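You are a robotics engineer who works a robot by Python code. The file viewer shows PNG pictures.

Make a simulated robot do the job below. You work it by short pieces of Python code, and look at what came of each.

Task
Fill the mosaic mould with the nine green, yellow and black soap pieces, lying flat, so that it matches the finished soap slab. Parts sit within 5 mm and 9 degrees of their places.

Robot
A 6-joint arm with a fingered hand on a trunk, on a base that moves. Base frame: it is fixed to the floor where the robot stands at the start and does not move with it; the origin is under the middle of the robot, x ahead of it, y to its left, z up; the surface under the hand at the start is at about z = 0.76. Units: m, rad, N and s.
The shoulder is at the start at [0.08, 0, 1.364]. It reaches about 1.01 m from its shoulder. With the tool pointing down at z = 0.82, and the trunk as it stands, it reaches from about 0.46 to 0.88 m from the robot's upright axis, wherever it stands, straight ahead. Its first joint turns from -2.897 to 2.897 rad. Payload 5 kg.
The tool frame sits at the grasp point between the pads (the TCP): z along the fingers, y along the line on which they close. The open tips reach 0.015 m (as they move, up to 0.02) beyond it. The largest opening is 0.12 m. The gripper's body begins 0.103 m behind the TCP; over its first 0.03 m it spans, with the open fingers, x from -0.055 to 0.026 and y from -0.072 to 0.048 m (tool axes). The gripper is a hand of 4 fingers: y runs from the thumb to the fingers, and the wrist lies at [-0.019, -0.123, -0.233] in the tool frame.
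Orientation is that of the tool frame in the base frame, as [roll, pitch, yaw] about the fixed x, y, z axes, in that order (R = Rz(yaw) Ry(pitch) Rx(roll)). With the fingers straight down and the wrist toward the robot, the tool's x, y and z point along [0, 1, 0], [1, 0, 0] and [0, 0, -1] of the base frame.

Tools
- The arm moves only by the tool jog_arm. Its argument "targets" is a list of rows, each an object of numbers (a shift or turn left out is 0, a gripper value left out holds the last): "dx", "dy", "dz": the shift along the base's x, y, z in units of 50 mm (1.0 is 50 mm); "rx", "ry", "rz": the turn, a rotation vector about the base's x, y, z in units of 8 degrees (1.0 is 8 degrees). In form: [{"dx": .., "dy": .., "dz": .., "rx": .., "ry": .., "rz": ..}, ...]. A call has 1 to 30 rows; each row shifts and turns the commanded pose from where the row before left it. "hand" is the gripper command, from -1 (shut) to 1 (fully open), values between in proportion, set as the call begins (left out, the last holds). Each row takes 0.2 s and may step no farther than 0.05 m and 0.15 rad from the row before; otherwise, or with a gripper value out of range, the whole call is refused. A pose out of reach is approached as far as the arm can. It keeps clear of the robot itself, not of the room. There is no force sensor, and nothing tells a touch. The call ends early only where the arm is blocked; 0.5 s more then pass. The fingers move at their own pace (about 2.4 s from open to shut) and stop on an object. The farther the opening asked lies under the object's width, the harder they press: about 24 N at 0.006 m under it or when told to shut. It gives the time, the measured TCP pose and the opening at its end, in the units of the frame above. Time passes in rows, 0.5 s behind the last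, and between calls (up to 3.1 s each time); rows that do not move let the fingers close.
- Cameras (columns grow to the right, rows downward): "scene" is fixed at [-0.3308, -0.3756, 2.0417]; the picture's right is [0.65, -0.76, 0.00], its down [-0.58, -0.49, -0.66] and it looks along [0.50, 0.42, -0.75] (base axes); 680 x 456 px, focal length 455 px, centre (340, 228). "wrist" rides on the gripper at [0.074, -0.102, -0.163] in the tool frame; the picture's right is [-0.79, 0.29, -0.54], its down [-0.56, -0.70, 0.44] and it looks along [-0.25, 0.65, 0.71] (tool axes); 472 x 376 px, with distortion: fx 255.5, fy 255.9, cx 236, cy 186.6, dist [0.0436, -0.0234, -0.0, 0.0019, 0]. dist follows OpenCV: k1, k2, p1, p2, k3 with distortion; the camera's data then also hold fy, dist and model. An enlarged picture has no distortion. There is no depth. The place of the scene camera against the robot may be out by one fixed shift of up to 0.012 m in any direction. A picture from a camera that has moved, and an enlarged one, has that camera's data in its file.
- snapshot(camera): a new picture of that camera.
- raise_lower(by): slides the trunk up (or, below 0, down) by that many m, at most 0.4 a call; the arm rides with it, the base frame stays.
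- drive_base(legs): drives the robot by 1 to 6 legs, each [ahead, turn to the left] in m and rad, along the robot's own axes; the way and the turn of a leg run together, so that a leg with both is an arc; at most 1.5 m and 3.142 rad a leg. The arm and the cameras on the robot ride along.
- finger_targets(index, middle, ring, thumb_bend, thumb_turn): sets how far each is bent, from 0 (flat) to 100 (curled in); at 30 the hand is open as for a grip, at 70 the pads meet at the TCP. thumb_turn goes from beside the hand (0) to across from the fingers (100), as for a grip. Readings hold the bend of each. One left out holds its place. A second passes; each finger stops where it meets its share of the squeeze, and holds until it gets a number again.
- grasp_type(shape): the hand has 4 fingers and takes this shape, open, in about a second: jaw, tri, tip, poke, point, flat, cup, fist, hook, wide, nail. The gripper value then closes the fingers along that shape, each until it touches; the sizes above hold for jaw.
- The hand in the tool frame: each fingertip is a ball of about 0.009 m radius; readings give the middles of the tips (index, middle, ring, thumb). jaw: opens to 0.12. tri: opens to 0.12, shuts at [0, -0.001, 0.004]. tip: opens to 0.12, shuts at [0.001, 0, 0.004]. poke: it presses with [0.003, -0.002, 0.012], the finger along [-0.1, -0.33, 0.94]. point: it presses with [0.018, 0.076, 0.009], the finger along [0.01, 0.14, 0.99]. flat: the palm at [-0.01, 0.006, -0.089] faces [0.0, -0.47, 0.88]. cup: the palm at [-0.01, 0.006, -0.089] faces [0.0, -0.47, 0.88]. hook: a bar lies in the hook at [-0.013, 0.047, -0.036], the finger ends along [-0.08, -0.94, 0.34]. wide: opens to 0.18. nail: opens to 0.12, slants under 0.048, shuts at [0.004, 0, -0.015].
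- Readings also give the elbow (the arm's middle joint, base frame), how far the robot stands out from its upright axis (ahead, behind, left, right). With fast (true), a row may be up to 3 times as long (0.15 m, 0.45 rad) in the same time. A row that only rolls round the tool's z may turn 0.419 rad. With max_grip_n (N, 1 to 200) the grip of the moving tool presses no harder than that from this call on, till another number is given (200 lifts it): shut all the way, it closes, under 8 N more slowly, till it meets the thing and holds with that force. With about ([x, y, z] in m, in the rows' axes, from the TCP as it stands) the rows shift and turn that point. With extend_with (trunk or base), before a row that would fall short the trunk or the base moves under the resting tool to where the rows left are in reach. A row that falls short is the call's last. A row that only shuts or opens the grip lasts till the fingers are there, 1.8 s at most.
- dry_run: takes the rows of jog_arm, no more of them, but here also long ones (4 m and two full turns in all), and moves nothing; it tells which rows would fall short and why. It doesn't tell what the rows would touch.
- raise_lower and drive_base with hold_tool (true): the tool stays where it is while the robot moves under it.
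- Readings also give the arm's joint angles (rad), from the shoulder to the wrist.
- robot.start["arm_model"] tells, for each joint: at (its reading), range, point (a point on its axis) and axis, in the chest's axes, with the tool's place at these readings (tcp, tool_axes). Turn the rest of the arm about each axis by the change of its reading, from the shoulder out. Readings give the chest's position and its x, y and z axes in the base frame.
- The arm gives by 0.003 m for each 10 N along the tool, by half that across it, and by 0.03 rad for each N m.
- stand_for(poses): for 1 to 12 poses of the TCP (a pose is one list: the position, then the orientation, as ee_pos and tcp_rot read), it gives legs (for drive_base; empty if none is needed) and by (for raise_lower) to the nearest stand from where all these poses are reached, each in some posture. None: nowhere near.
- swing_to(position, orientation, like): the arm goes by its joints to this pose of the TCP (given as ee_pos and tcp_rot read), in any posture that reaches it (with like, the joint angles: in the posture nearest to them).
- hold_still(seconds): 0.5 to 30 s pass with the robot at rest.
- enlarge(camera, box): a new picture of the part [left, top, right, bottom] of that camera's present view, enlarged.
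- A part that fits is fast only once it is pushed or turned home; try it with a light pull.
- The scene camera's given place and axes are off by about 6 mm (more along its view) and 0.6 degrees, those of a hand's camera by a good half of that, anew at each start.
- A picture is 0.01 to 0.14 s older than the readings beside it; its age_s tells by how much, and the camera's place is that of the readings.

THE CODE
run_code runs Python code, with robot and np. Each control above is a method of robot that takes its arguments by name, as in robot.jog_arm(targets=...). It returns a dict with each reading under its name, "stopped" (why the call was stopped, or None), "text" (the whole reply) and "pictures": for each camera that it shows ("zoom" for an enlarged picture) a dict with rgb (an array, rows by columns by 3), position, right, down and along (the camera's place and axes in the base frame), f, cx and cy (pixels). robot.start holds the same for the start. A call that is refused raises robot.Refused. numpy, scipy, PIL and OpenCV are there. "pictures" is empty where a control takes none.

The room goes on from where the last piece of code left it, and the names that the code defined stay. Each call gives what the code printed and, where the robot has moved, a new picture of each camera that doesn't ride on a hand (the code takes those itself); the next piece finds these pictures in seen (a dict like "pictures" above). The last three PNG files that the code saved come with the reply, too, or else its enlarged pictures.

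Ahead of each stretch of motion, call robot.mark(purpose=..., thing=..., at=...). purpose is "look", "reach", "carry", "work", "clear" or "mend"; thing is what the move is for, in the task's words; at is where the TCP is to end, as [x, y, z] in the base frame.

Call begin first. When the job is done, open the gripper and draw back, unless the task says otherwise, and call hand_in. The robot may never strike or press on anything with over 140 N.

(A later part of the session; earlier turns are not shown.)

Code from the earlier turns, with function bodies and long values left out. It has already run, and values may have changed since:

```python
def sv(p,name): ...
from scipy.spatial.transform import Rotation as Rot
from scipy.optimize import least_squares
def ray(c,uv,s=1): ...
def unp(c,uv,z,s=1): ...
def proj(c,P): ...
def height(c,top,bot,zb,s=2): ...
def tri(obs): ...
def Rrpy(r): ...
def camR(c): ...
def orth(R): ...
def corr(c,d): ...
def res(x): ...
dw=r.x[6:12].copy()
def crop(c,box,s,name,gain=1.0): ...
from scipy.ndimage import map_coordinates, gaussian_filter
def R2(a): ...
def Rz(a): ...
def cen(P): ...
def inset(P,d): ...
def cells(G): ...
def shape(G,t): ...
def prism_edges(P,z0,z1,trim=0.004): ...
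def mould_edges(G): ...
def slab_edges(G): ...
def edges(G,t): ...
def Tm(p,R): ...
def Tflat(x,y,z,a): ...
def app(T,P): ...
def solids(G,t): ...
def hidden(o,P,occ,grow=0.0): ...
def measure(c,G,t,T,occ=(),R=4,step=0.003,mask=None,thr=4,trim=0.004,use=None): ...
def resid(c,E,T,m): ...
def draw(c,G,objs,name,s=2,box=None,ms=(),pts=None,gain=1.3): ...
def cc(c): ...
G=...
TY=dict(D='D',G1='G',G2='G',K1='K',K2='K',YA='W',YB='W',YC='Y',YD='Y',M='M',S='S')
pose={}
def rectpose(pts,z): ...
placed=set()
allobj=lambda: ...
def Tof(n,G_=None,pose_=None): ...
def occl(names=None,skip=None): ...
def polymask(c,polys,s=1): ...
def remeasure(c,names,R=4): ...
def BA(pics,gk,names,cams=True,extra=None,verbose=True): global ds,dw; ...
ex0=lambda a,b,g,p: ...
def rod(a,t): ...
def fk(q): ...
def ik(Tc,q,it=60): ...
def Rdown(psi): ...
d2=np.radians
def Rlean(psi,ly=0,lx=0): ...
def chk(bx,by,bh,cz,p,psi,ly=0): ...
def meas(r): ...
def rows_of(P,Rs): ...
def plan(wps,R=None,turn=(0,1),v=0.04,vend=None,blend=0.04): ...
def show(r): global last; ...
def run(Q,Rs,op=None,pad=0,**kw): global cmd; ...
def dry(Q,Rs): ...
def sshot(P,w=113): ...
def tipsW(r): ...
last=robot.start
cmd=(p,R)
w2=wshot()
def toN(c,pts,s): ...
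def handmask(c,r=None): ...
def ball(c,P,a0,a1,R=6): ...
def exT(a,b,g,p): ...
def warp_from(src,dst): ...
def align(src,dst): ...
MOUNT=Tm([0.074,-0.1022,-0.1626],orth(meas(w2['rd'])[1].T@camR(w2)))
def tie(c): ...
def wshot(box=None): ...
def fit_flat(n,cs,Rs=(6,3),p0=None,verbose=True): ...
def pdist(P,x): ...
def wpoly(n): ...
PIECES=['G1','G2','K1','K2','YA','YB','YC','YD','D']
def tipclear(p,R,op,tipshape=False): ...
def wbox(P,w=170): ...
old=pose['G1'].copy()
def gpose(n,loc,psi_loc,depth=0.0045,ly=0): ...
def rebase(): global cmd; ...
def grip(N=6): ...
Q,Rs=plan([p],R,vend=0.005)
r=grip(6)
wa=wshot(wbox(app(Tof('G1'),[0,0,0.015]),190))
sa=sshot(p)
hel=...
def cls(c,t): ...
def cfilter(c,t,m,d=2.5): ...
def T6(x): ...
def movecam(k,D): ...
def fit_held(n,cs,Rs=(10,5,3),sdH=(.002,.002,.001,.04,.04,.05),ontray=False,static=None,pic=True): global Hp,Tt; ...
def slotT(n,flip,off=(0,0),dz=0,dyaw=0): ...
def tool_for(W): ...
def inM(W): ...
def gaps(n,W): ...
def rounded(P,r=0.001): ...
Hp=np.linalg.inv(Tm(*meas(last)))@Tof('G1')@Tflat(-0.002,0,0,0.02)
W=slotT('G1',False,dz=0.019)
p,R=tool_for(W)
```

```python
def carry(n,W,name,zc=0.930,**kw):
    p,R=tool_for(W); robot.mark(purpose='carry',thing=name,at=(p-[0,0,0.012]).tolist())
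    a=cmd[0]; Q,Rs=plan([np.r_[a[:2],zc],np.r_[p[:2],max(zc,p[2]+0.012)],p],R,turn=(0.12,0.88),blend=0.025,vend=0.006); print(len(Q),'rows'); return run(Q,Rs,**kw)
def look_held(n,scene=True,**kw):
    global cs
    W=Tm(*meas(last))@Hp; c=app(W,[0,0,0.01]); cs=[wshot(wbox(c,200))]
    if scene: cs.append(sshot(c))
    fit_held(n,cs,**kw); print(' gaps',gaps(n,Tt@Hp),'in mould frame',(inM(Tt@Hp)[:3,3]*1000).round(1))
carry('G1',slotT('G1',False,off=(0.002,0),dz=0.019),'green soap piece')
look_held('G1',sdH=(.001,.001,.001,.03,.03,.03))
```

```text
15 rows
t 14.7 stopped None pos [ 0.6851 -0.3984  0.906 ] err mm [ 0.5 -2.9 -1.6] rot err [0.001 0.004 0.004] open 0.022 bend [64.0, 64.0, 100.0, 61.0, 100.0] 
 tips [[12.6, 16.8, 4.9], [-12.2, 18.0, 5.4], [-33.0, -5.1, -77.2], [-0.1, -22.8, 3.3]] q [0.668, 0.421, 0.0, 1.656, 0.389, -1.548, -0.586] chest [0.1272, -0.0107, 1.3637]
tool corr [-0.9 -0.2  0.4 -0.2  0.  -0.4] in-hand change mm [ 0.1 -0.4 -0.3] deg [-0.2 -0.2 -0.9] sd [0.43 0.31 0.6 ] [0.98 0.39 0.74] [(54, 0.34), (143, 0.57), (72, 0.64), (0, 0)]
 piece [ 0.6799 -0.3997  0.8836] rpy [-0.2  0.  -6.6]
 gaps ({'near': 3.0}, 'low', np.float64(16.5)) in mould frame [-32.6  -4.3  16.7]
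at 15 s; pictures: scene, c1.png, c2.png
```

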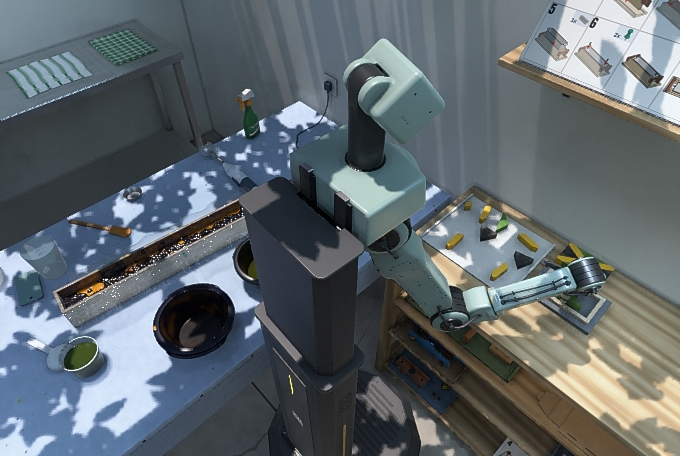

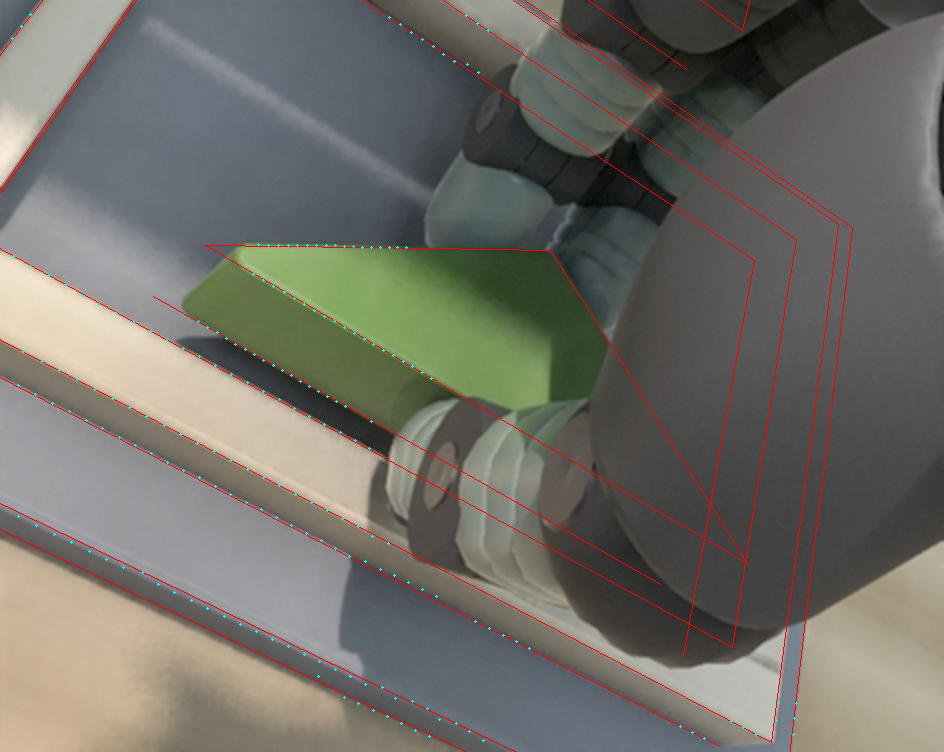

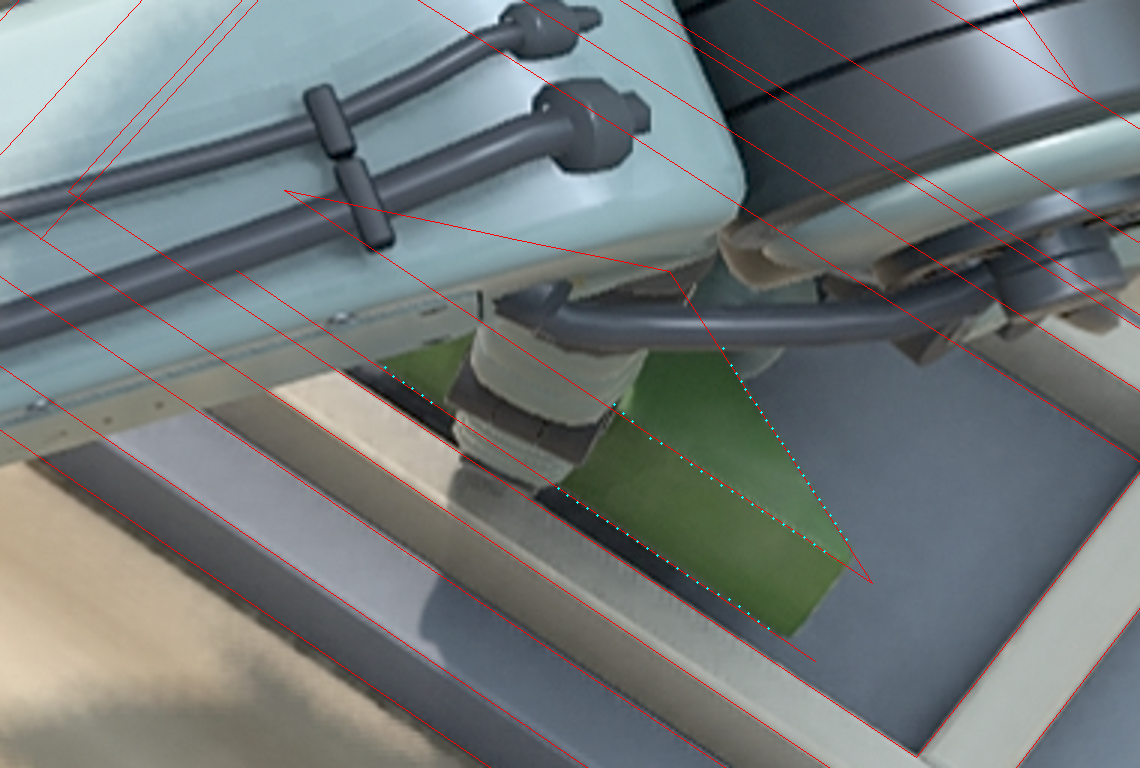

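```python
def steer(Ws,**kw):
    "take the held piece through the poses Ws, one row each, starting from the tool's measured place"
    global cmd
    cmd=(Tt[:3,3].copy(),Tt[:3,:3].copy()); T=[tool_for(W) for W in Ws]; return run([t[0] for t in T],[t[1] for t in T],**kw)
steer([slotT('G1',False,off=(o,0),dz=z) for o,z in [(0.0015,0.0165),(0.001,0.012),(0.0,0.0075)]])
look_held('G1',Rs=(5,3),sdH=(.0005,.0005,.0005,.02,.02,.02))
```

```text
t 15.5 stopped None pos [ 0.6817 -0.3942  0.898 ] err mm [-0.9  0.6  1.6] rot err [-0.005  0.    -0.003] open 0.0219 bend [64.0, 63.0, 100.0, 61.0, 100.0] 
 tips [[12.6, 16.8, 4.9], [-12.2, 18.0, 5.4], [-33.0, -5.1, -77.2], [-0.1, -22.8, 3.3]] q [0.668, 0.403, 0.0, 1.66, 0.393, -1.536, -0.6] chest [0.1272, -0.0106, 1.3637]
tool corr [-0.8  0.5  0.3 -0.1  0.1 -0.6] in-hand change mm [0.3 0.  0.1] deg [-0.4 -0.8  0.2] sd [0.29 0.27 0.41] [0.88 0.75 0.59] [(36, 0.37), (149, 0.44), (44, 0.47), (0, 0)]
 piece [ 0.6778 -0.3959  0.8758] rpy [-0.7 -0.9 -5.9]
 gaps ({'near': 1.0}, 'low', np.float64(8.1)) in mould frame [-35.1  -0.6   8.9]
at 15 s; pictures: scene, c1.png, c2.png
```

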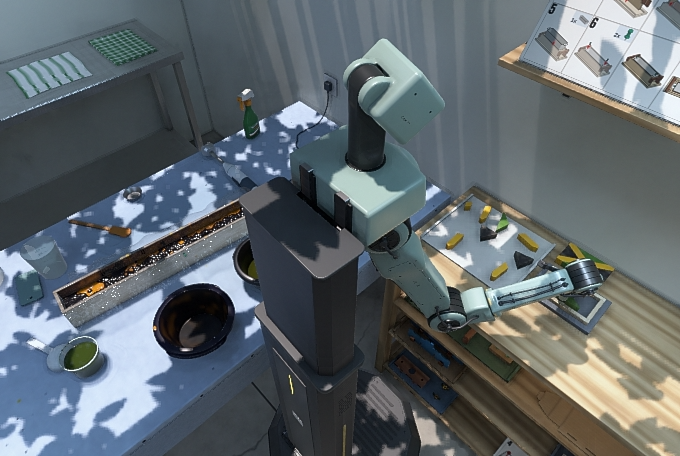

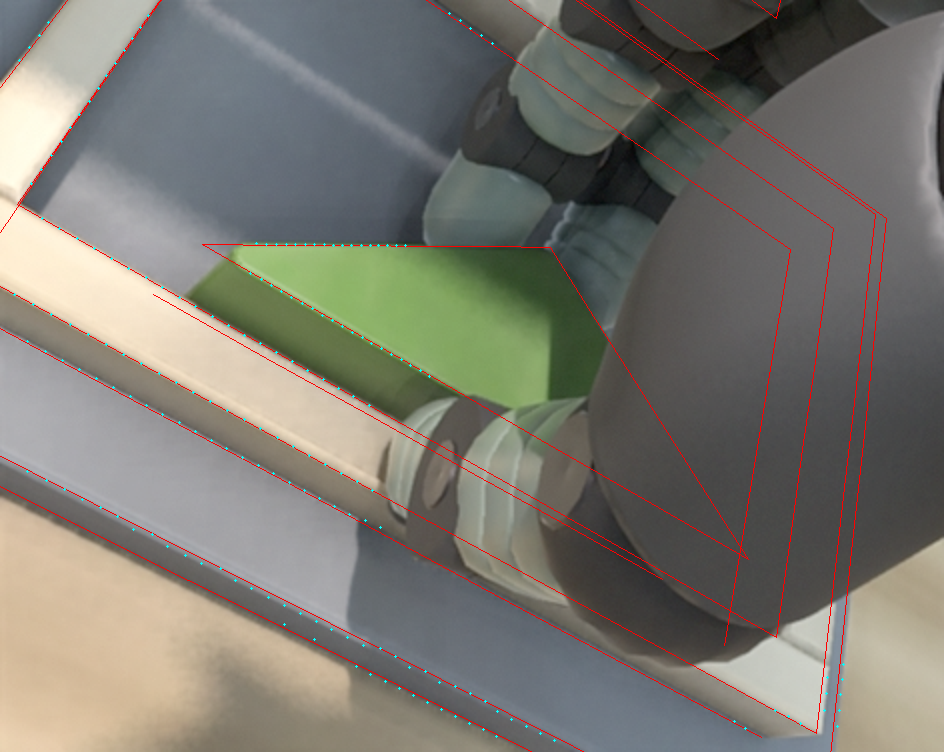

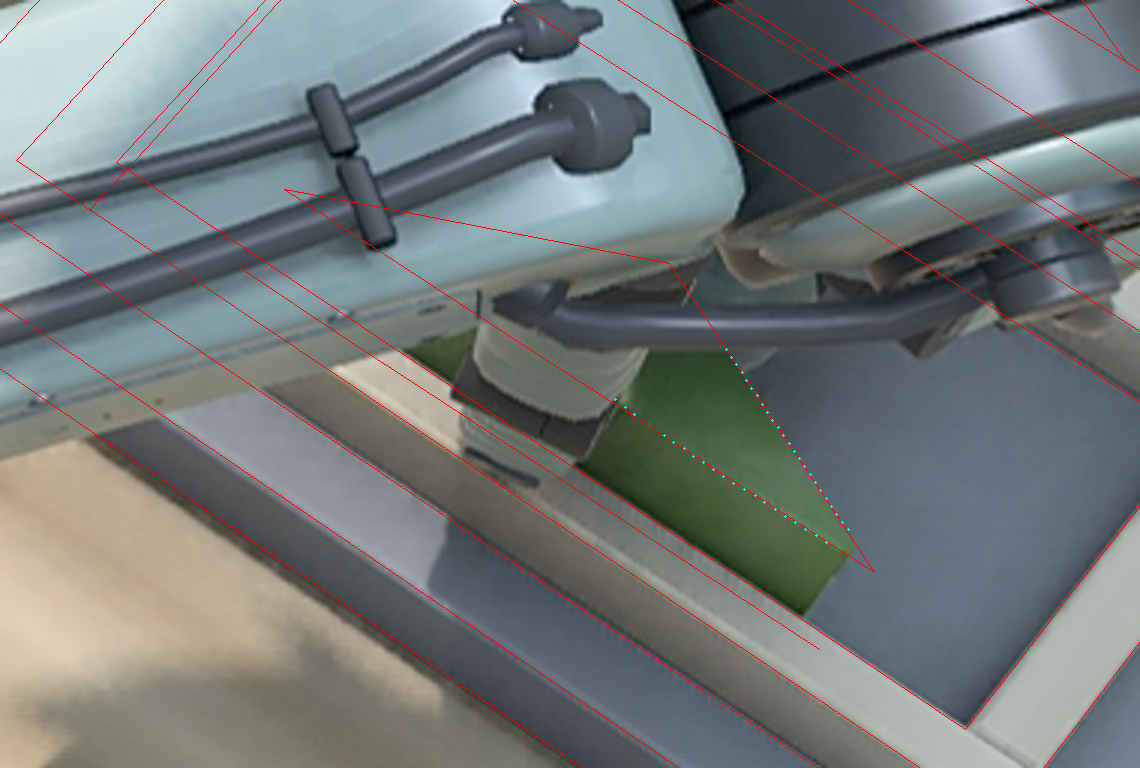

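```python
def nudge(d,dyaw=0,**kw):
    "small shift in the mould's axes (mm) and turn (deg) about the held piece"
    global cmd
    cmd=(Tt[:3,3].copy(),Tt[:3,:3].copy()); c=(Tt@Hp)[:3,3]; D=Rz(d2(dyaw))
    return run([c+D@(cmd[0]-c)+Rz(pose['M'][2])@np.array(d)/1000],[D@cmd[1]],**kw)
def release(n,op,name):
    global Wrel
    Wrel=Tm(*meas(last))@Hp; robot.mark(purpose='clear',thing=name,at=(cmd[0]+[0,0,0.03]).tolist())
    r=robot.jog_arm(targets=[dict(dx=0.)],hand=op/0.06-1); show(r)
    placed.add(n); pose[n]=np.r_[Wrel[:2,3],np.arctan2(Wrel[1,0],Wrel[0,0])]
def report():
    for n in PIECES:
        if n in placed:
            X=inM(Tof(n)); a=np.degrees(np.arctan2(X[1,0],X[0,0])); fl=abs(a)>90; c=cen(cells(G)[TY[n]])*(-1 if fl else 1)
            print(n,'off mm',((X[:2,3]-c)*1000).round(1),'turn',round((a+90)%180-90,1),gaps(n,Tof(n))[0])
nudge([-0.6,0.5,-2.0]); release('G1',0.036,'green soap piece')
wa=wshot(wbox(app(Tof('G1'),[0,0,0.01]),200)); sa=sshot(app(Tof('G1'),[0,0,0.01]))
report(); fit_flat('G1',[wa],Rs=(8,4)); report()
draw(cc(wa),G,allobj(),'c1.png',s=2); draw(cc(sa),G,allobj(),'c2.png',s=3,box=(150,100,530,356))
```

```text
t 15.9 stopped None pos [ 0.6808 -0.3935  0.8969] err mm [-0.8  1.   1.2] rot err [ 0.001 -0.002 -0.002] open 0.0222 bend [64.0, 63.0, 100.0, 61.0, 100.0] 
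 tips [[12.3, 18.4, 4.8], [-12.2, 18.0, 5.4], [-33.0, -5.1, -77.2], [-0.1, -22.8, 3.3]] q [0.665, 0.4, 0.0, 1.663, 0.391, -1.534, -0.599] chest [0.1269, -0.0106, 1.3637]
t 17.4 stopped None pos [ 0.6813 -0.3918  0.895 ] err mm [-0.3  2.7 -0.7] rot err [ 0.004 -0.    -0.002] open 0.0358 bend [58.0, 58.0, 96.0, 58.0, 100.0] 
 tips [[12.1, 27.3, 4.8], [-11.7, 26.3, 5.3], [-32.5, -7.5, -66.5], [-0.3, -28.8, 4.1]] q [0.665, 0.398, 0.0, 1.662, 0.393, -1.534, -0.599] chest [0.1272, -0.0105, 1.3636]
G1 off mm [-1.4  0.9] turn -0.0 {'near': -0.4}
G1 [ 0.6779 -0.3922] -5.68 [45] med 0.24
G1 off mm [-0.2  3. ] turn 0.2 {'near': 0.6}
at 17 s; pictures: scene, c1.png, c2.png
```

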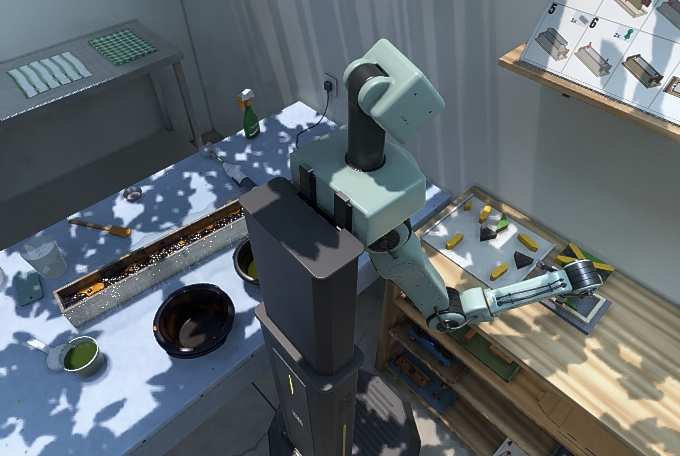

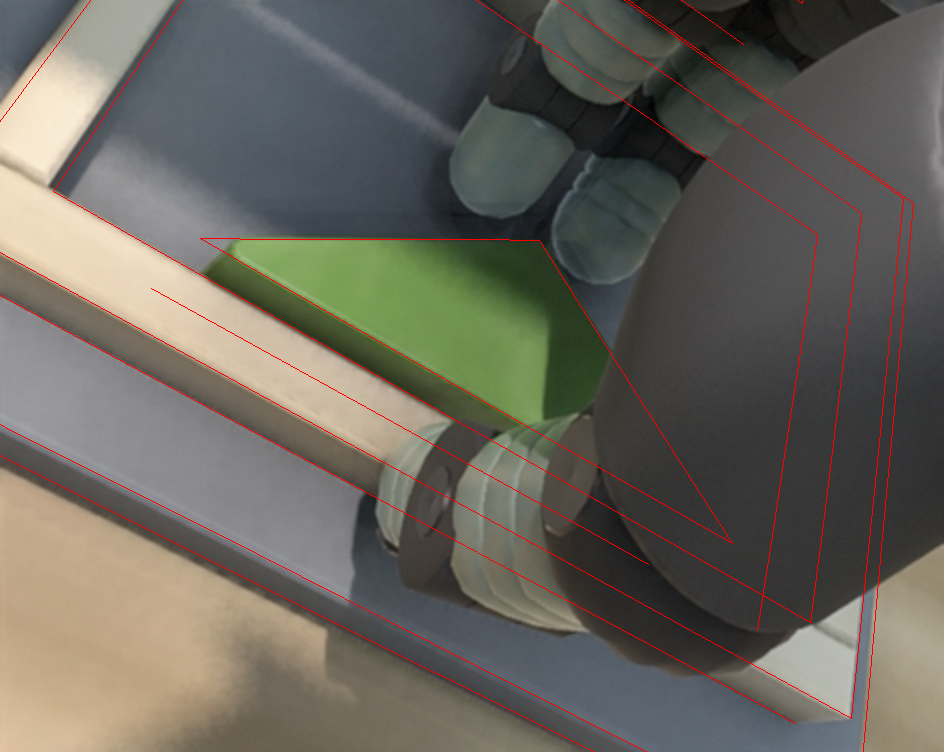

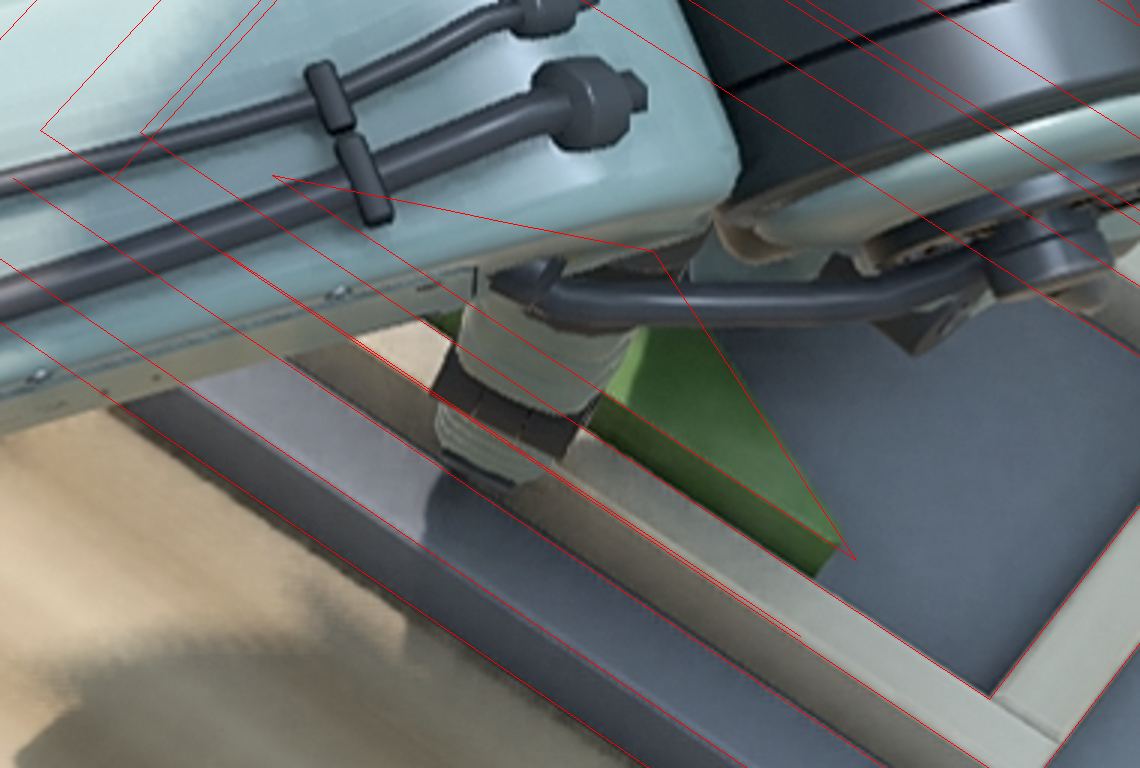

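```python
robot.mark(purpose='mend',thing='green soap piece',at=[0.6808,-0.3948,0.8955])
grip(4)
Hp=np.linalg.inv(Tm(*meas(last)))@Tof('G1'); placed.discard('G1')
look_held('G1',Rs=(8,4,3),sdH=(.001,.001,.0003,.01,.01,.02))
```

```text
t 18.7 stopped None pos [ 0.6814 -0.393   0.8972] err mm [-0.2  1.5  1.5] rot err [ 0.002  0.003 -0.003] open 0.0199 bend [63.0, 63.0, 97.0, 63.0, 100.0] 
 tips [[11.0, 19.3, 5.4], [-12.1, 20.2, 3.7], [-32.4, -7.8, -69.8], [-0.7, -23.1, 4.4]] q [0.665, 0.4, 0.0, 1.663, 0.391, -1.538, -0.597] chest [0.1269, -0.0103, 1.3637]
tool corr [ 0.1 -0.   0.6 -0.4  0.1 -1.1] in-hand change mm [ 0.3 -1.7  0. ] deg [-0.1 -0.8 -0. ] sd [0.24 0.29 0.28] [0.52 0.5  0.42] [(45, 0.69), (160, 0.5), (52, 0.82), (0, 0)]
 piece [ 0.6783 -0.3939  0.8664] rpy [-0.1 -0.8 -5.7]
 gaps ({'near': 1.2}, 'low', np.float64(-0.8)) in mould frame [-34.8   1.4  -0.6]
at 19 s; pictures: scene, c1.png, c2.png
```

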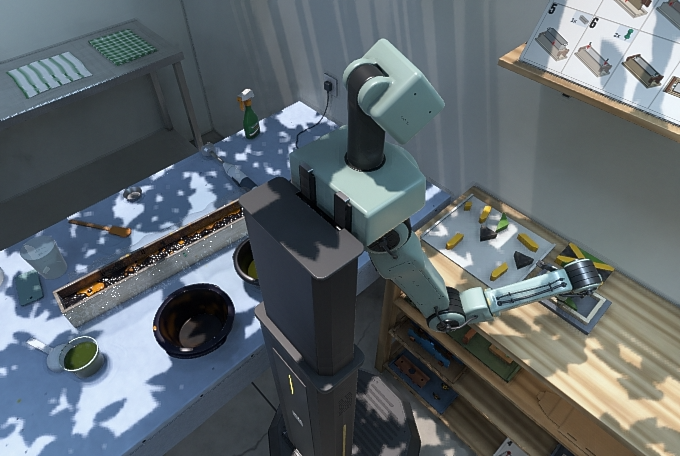

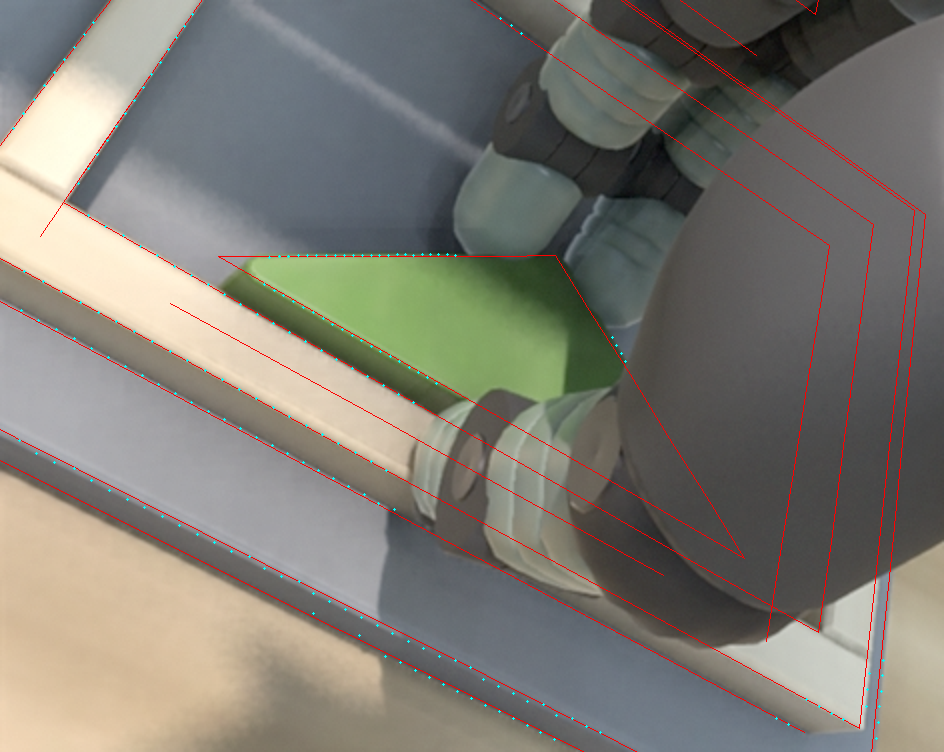

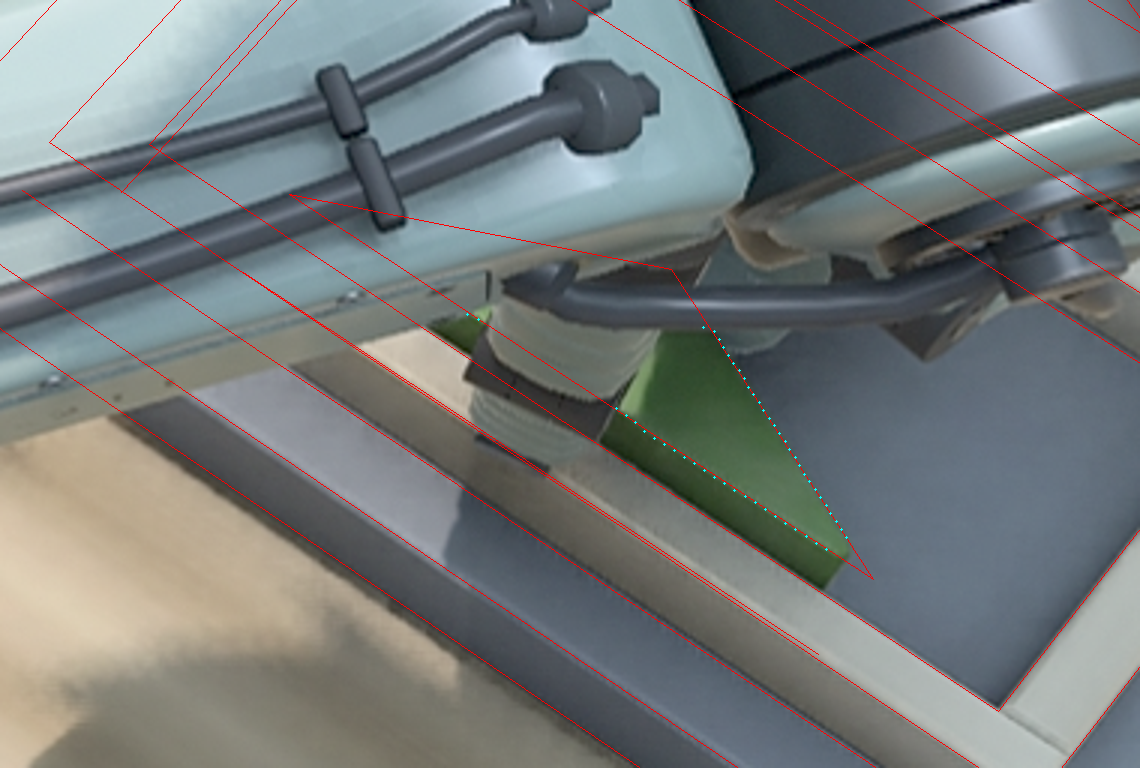

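```python
nudge([-0.7,-2.0,1.8],pad=2,max_grip_n=2)
look_held('G1',Rs=(5,3),sdH=(.001,.001,.0005,.01,.01,.02))
```

```text
t 19.8 stopped None pos [ 0.6807 -0.3941  0.8981] err mm [ 0.2  0.8 -0.3] rot err [ 0.001 -0.003  0.001] open 0.0229 bend [63.0, 62.0, 98.0, 61.0, 100.0] 
 tips [[12.5, 19.5, 5.1], [-11.3, 19.5, 5.1], [-33.5, -7.1, -71.1], [-0.1, -22.3, 3.1]] q [0.67, 0.401, 0.0, 1.663, 0.394, -1.539, -0.6] chest [0.1274, -0.0105, 1.3636]
tool corr [-1.   0.1  0.6 -0.3  0.  -0.9] in-hand change mm [-0.2 -0.3 -0.1] deg [-0.1 -0.7 -0.5] sd [0.32 0.33 0.44] [0.53 0.53 0.43] [(44, 1.12), (152, 0.6), (51, 0.62), (0, 0)]
 piece [ 0.6776 -0.3964  0.8671] rpy [-0.1 -1.8 -6.1]
 gaps ({'near': 0.8}, 'low', np.float64(-0.2)) in mould frame [-35.2  -1.1   0.2]
at 20 s; pictures: scene, c1.png, c2.png
```

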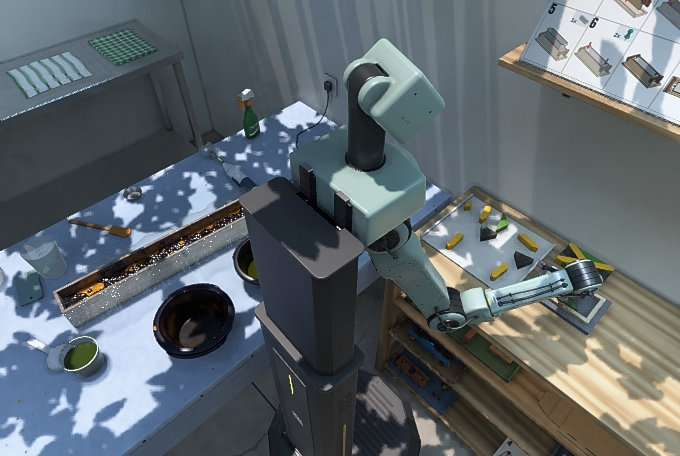

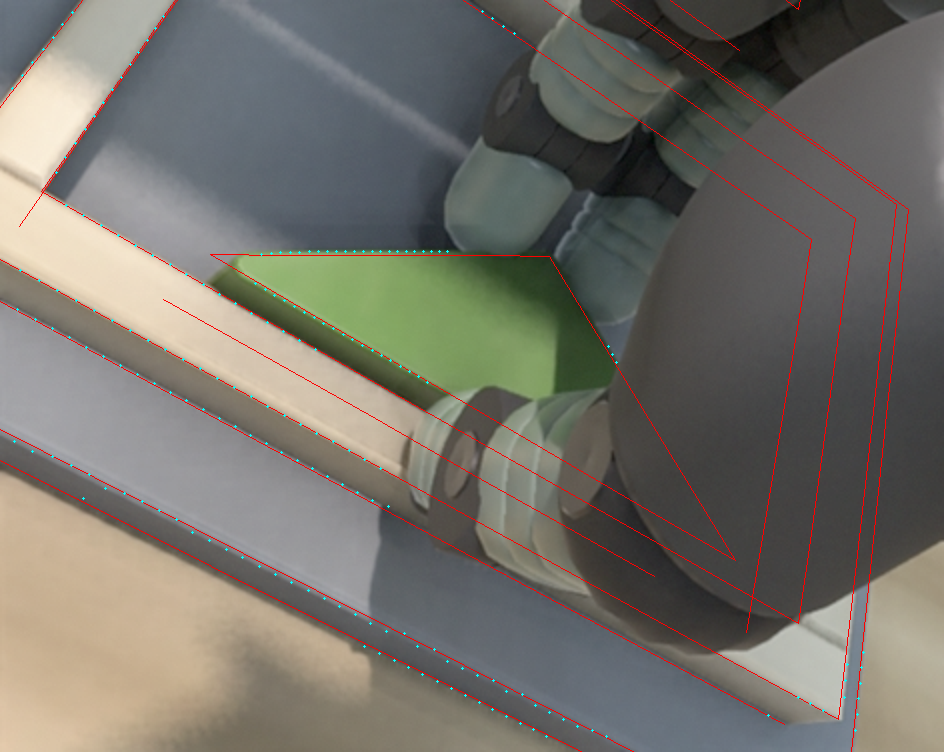

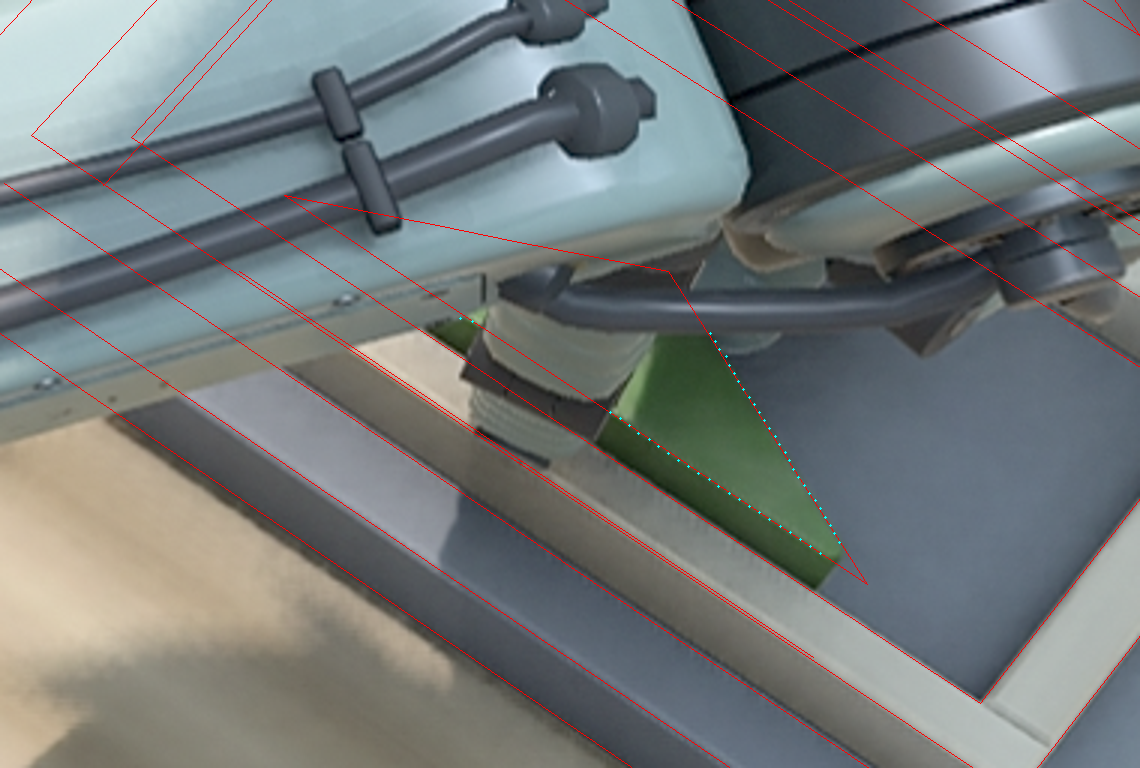

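```python
Hkeep=Tt@Hp; cal1=cs
release('G1',0.037,'green soap piece'); pose['G1']=np.r_[Hkeep[:2,3],pose['G1'][2]]
wa=wshot(wbox(app(Tof('G1'),[0,0,0.01]),200)); sa=sshot(app(Tof('G1'),[0,0,0.01]))
fit_flat('G1',[wa],Rs=(6,4)); report(); calA=[wa,wshot([0,0,300,239]),wshot([172,137,472,376])]
def gpose(n,loc,psi_loc,depth=0.0045,ly=0):
    T=Tof(n); R=Rlean(pose[n][2]+psi_loc,ly); mid=app(T,[loc[0],loc[1],G['h']+0.0003-depth])
    return mid-R@np.array([0,-0.0008,0.004]),R
# true commanded pose: what the readings say, averaged offset is small
p,R=gpose('G2',(0.0054,0),np.pi,0.0038,d2(-11)); tipclear(p,R,0.042); print(p)
def reachplan(p,R,hov=0.024,zc=0.925):
    rebase(); a=cmd[0]; return plan([np.r_[a[:2],zc+0.01],np.r_[p[:2],zc],p+[0,0,hov]],R,turn=(0.12,0.92),blend=0.02,vend=0.008)
Q,Rs=reachplan(p,R); dry(Q,Rs); dry(np.r_[Q,[p]],Rs+[R])
draw(cc(wa),G,allobj(),'c1.png',s=2)
```

```text
t 21.3 stopped None pos [ 0.6802 -0.3942  0.8979] err mm [-0.3  0.7 -0.5] rot err [ 0.001 -0.001  0.001] open 0.0371 bend [57.0, 58.0, 95.0, 58.0, 100.0] 
 tips [[11.2, 27.4, 4.8], [-10.7, 27.8, 3.7], [-32.7, -7.4, -66.3], [0.4, -29.1, 3.4]] q [0.67, 0.401, 0.0, 1.663, 0.394, -1.539, -0.6] chest [0.1272, -0.0106, 1.3636]
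G1 [ 0.6788 -0.3947] -5.58 [48] med 0.35
G1 off mm [1.  0.6] turn 0.3 {'near': 1.7}
  tip [(6.0, 'G2'), (20.9, 'YA')]
  tip [(6.0, 'G2'), (20.3, 'YA')]
  tip [(3.7, 'G2'), (28.1, 'YC')]
[ 0.8508 -0.1132  0.8821]
19 every row is in reach
fingertips at the last pose, as now bent (base frame): [[0.835, -0.087, 0.898], [0.856, -0.082, 0.904], [0.872, -0.116, 0.976], [0.857, -0.14, 0.902]]
20 every row is in reach
fingertips at the last pose, as now bent (base frame): [[0.835, -0.087, 0.874], [0.856, -0.082, 0.88], [0.872, -0.116, 0.952], [0.857, -0.14, 0.878]]
at 21 s; pictures: scene, c1.png
```

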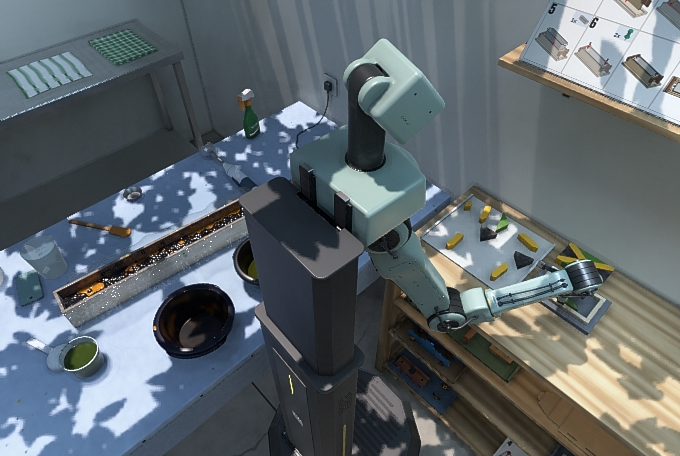

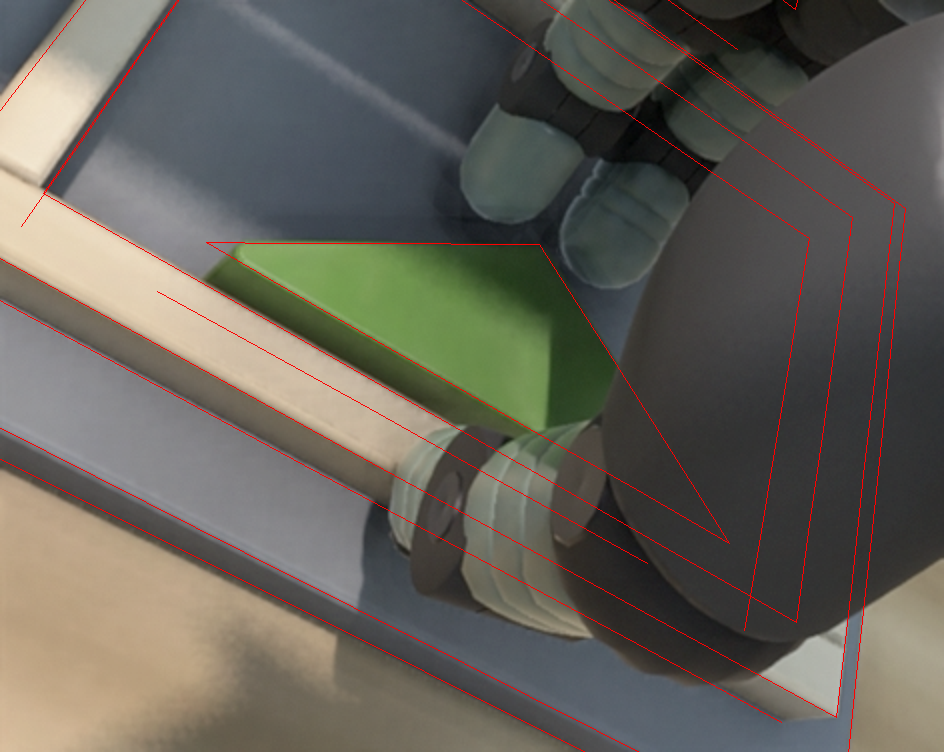

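```python
robot.mark(purpose='reach',thing='green soap piece',at=p.tolist())
run(Q,Rs,op=0.043,pad=1)
def look_pick(n):
    global wa,sa
    wa=wshot(wbox(app(Tof(n),[0,0,0.015]),200)); sa=sshot(app(Tof(n),[0,0,0.01])); old=pose[n].copy()
    fit_flat(n,[wa],Rs=(8,4)); d=pose[n]-old; print(' seen by wrist, off',(d[:2]*1000).round(1),np.degrees(d[2]).round(1)); pose[n]=old
    draw(cc(wa),G,allobj(),'c1.png',s=2,pts=tipsW(last)[[0,1,3]]); draw(cc(sa),G,allobj(),'c2.png',s=2,pts=tipsW(last)[[0,1,3]]); return old+d
def look_mould(names=None):
    global sm
    sm=sshot(app(Tof('M'),[0,0,0.01])); ms=[]; old=pose['M'].copy(); fit_flat('M',[sm],Rs=(4,3),verbose=False); print('mould moved',((pose['M']-old)*1000).round(2)); pose['M']=old
    for n in (names or [q for q in PIECES if q in placed]): ms+=fit_flat(n,[sm],Rs=(5,3,2),verbose=False)
    report(); draw(cc(sm),G,allobj(),'c3.png',s=3,box=(120,60,580,400),ms=ms,gain=1.5)
look_pick('G2'); look_mould()
```

```text
t 25.5 stopped None pos [ 0.8503 -0.1125  0.9053] err mm [-0.5  0.7 -0.8] rot err [-0.001  0.008  0.   ] open 0.0422 bend [55.0, 56.0, 95.0, 57.0, 100.0] 
 tips [[11.3, 30.5, 4.7], [-10.9, 31.1, 3.9], [-32.7, -7.4, -66.3], [0.0, -30.4, 2.9]] q [0.171, 0.878, 0.0, 0.822, 0.665, -1.854, -2.023] chest [0.1273, -0.0108, 1.3637]
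G2 [ 0.8519 -0.1101] -78.42 [71] med 0.2
 seen by wrist, off [ 1.3 -1.5] -0.4
mould moved [ 0.11 -0.01  0.48]
G1 off mm [ 0.7 -0.3] turn 0.2 {'near': 1.5}
at 25 s; pictures: scene, c1.png, c2.png, c3.png
```

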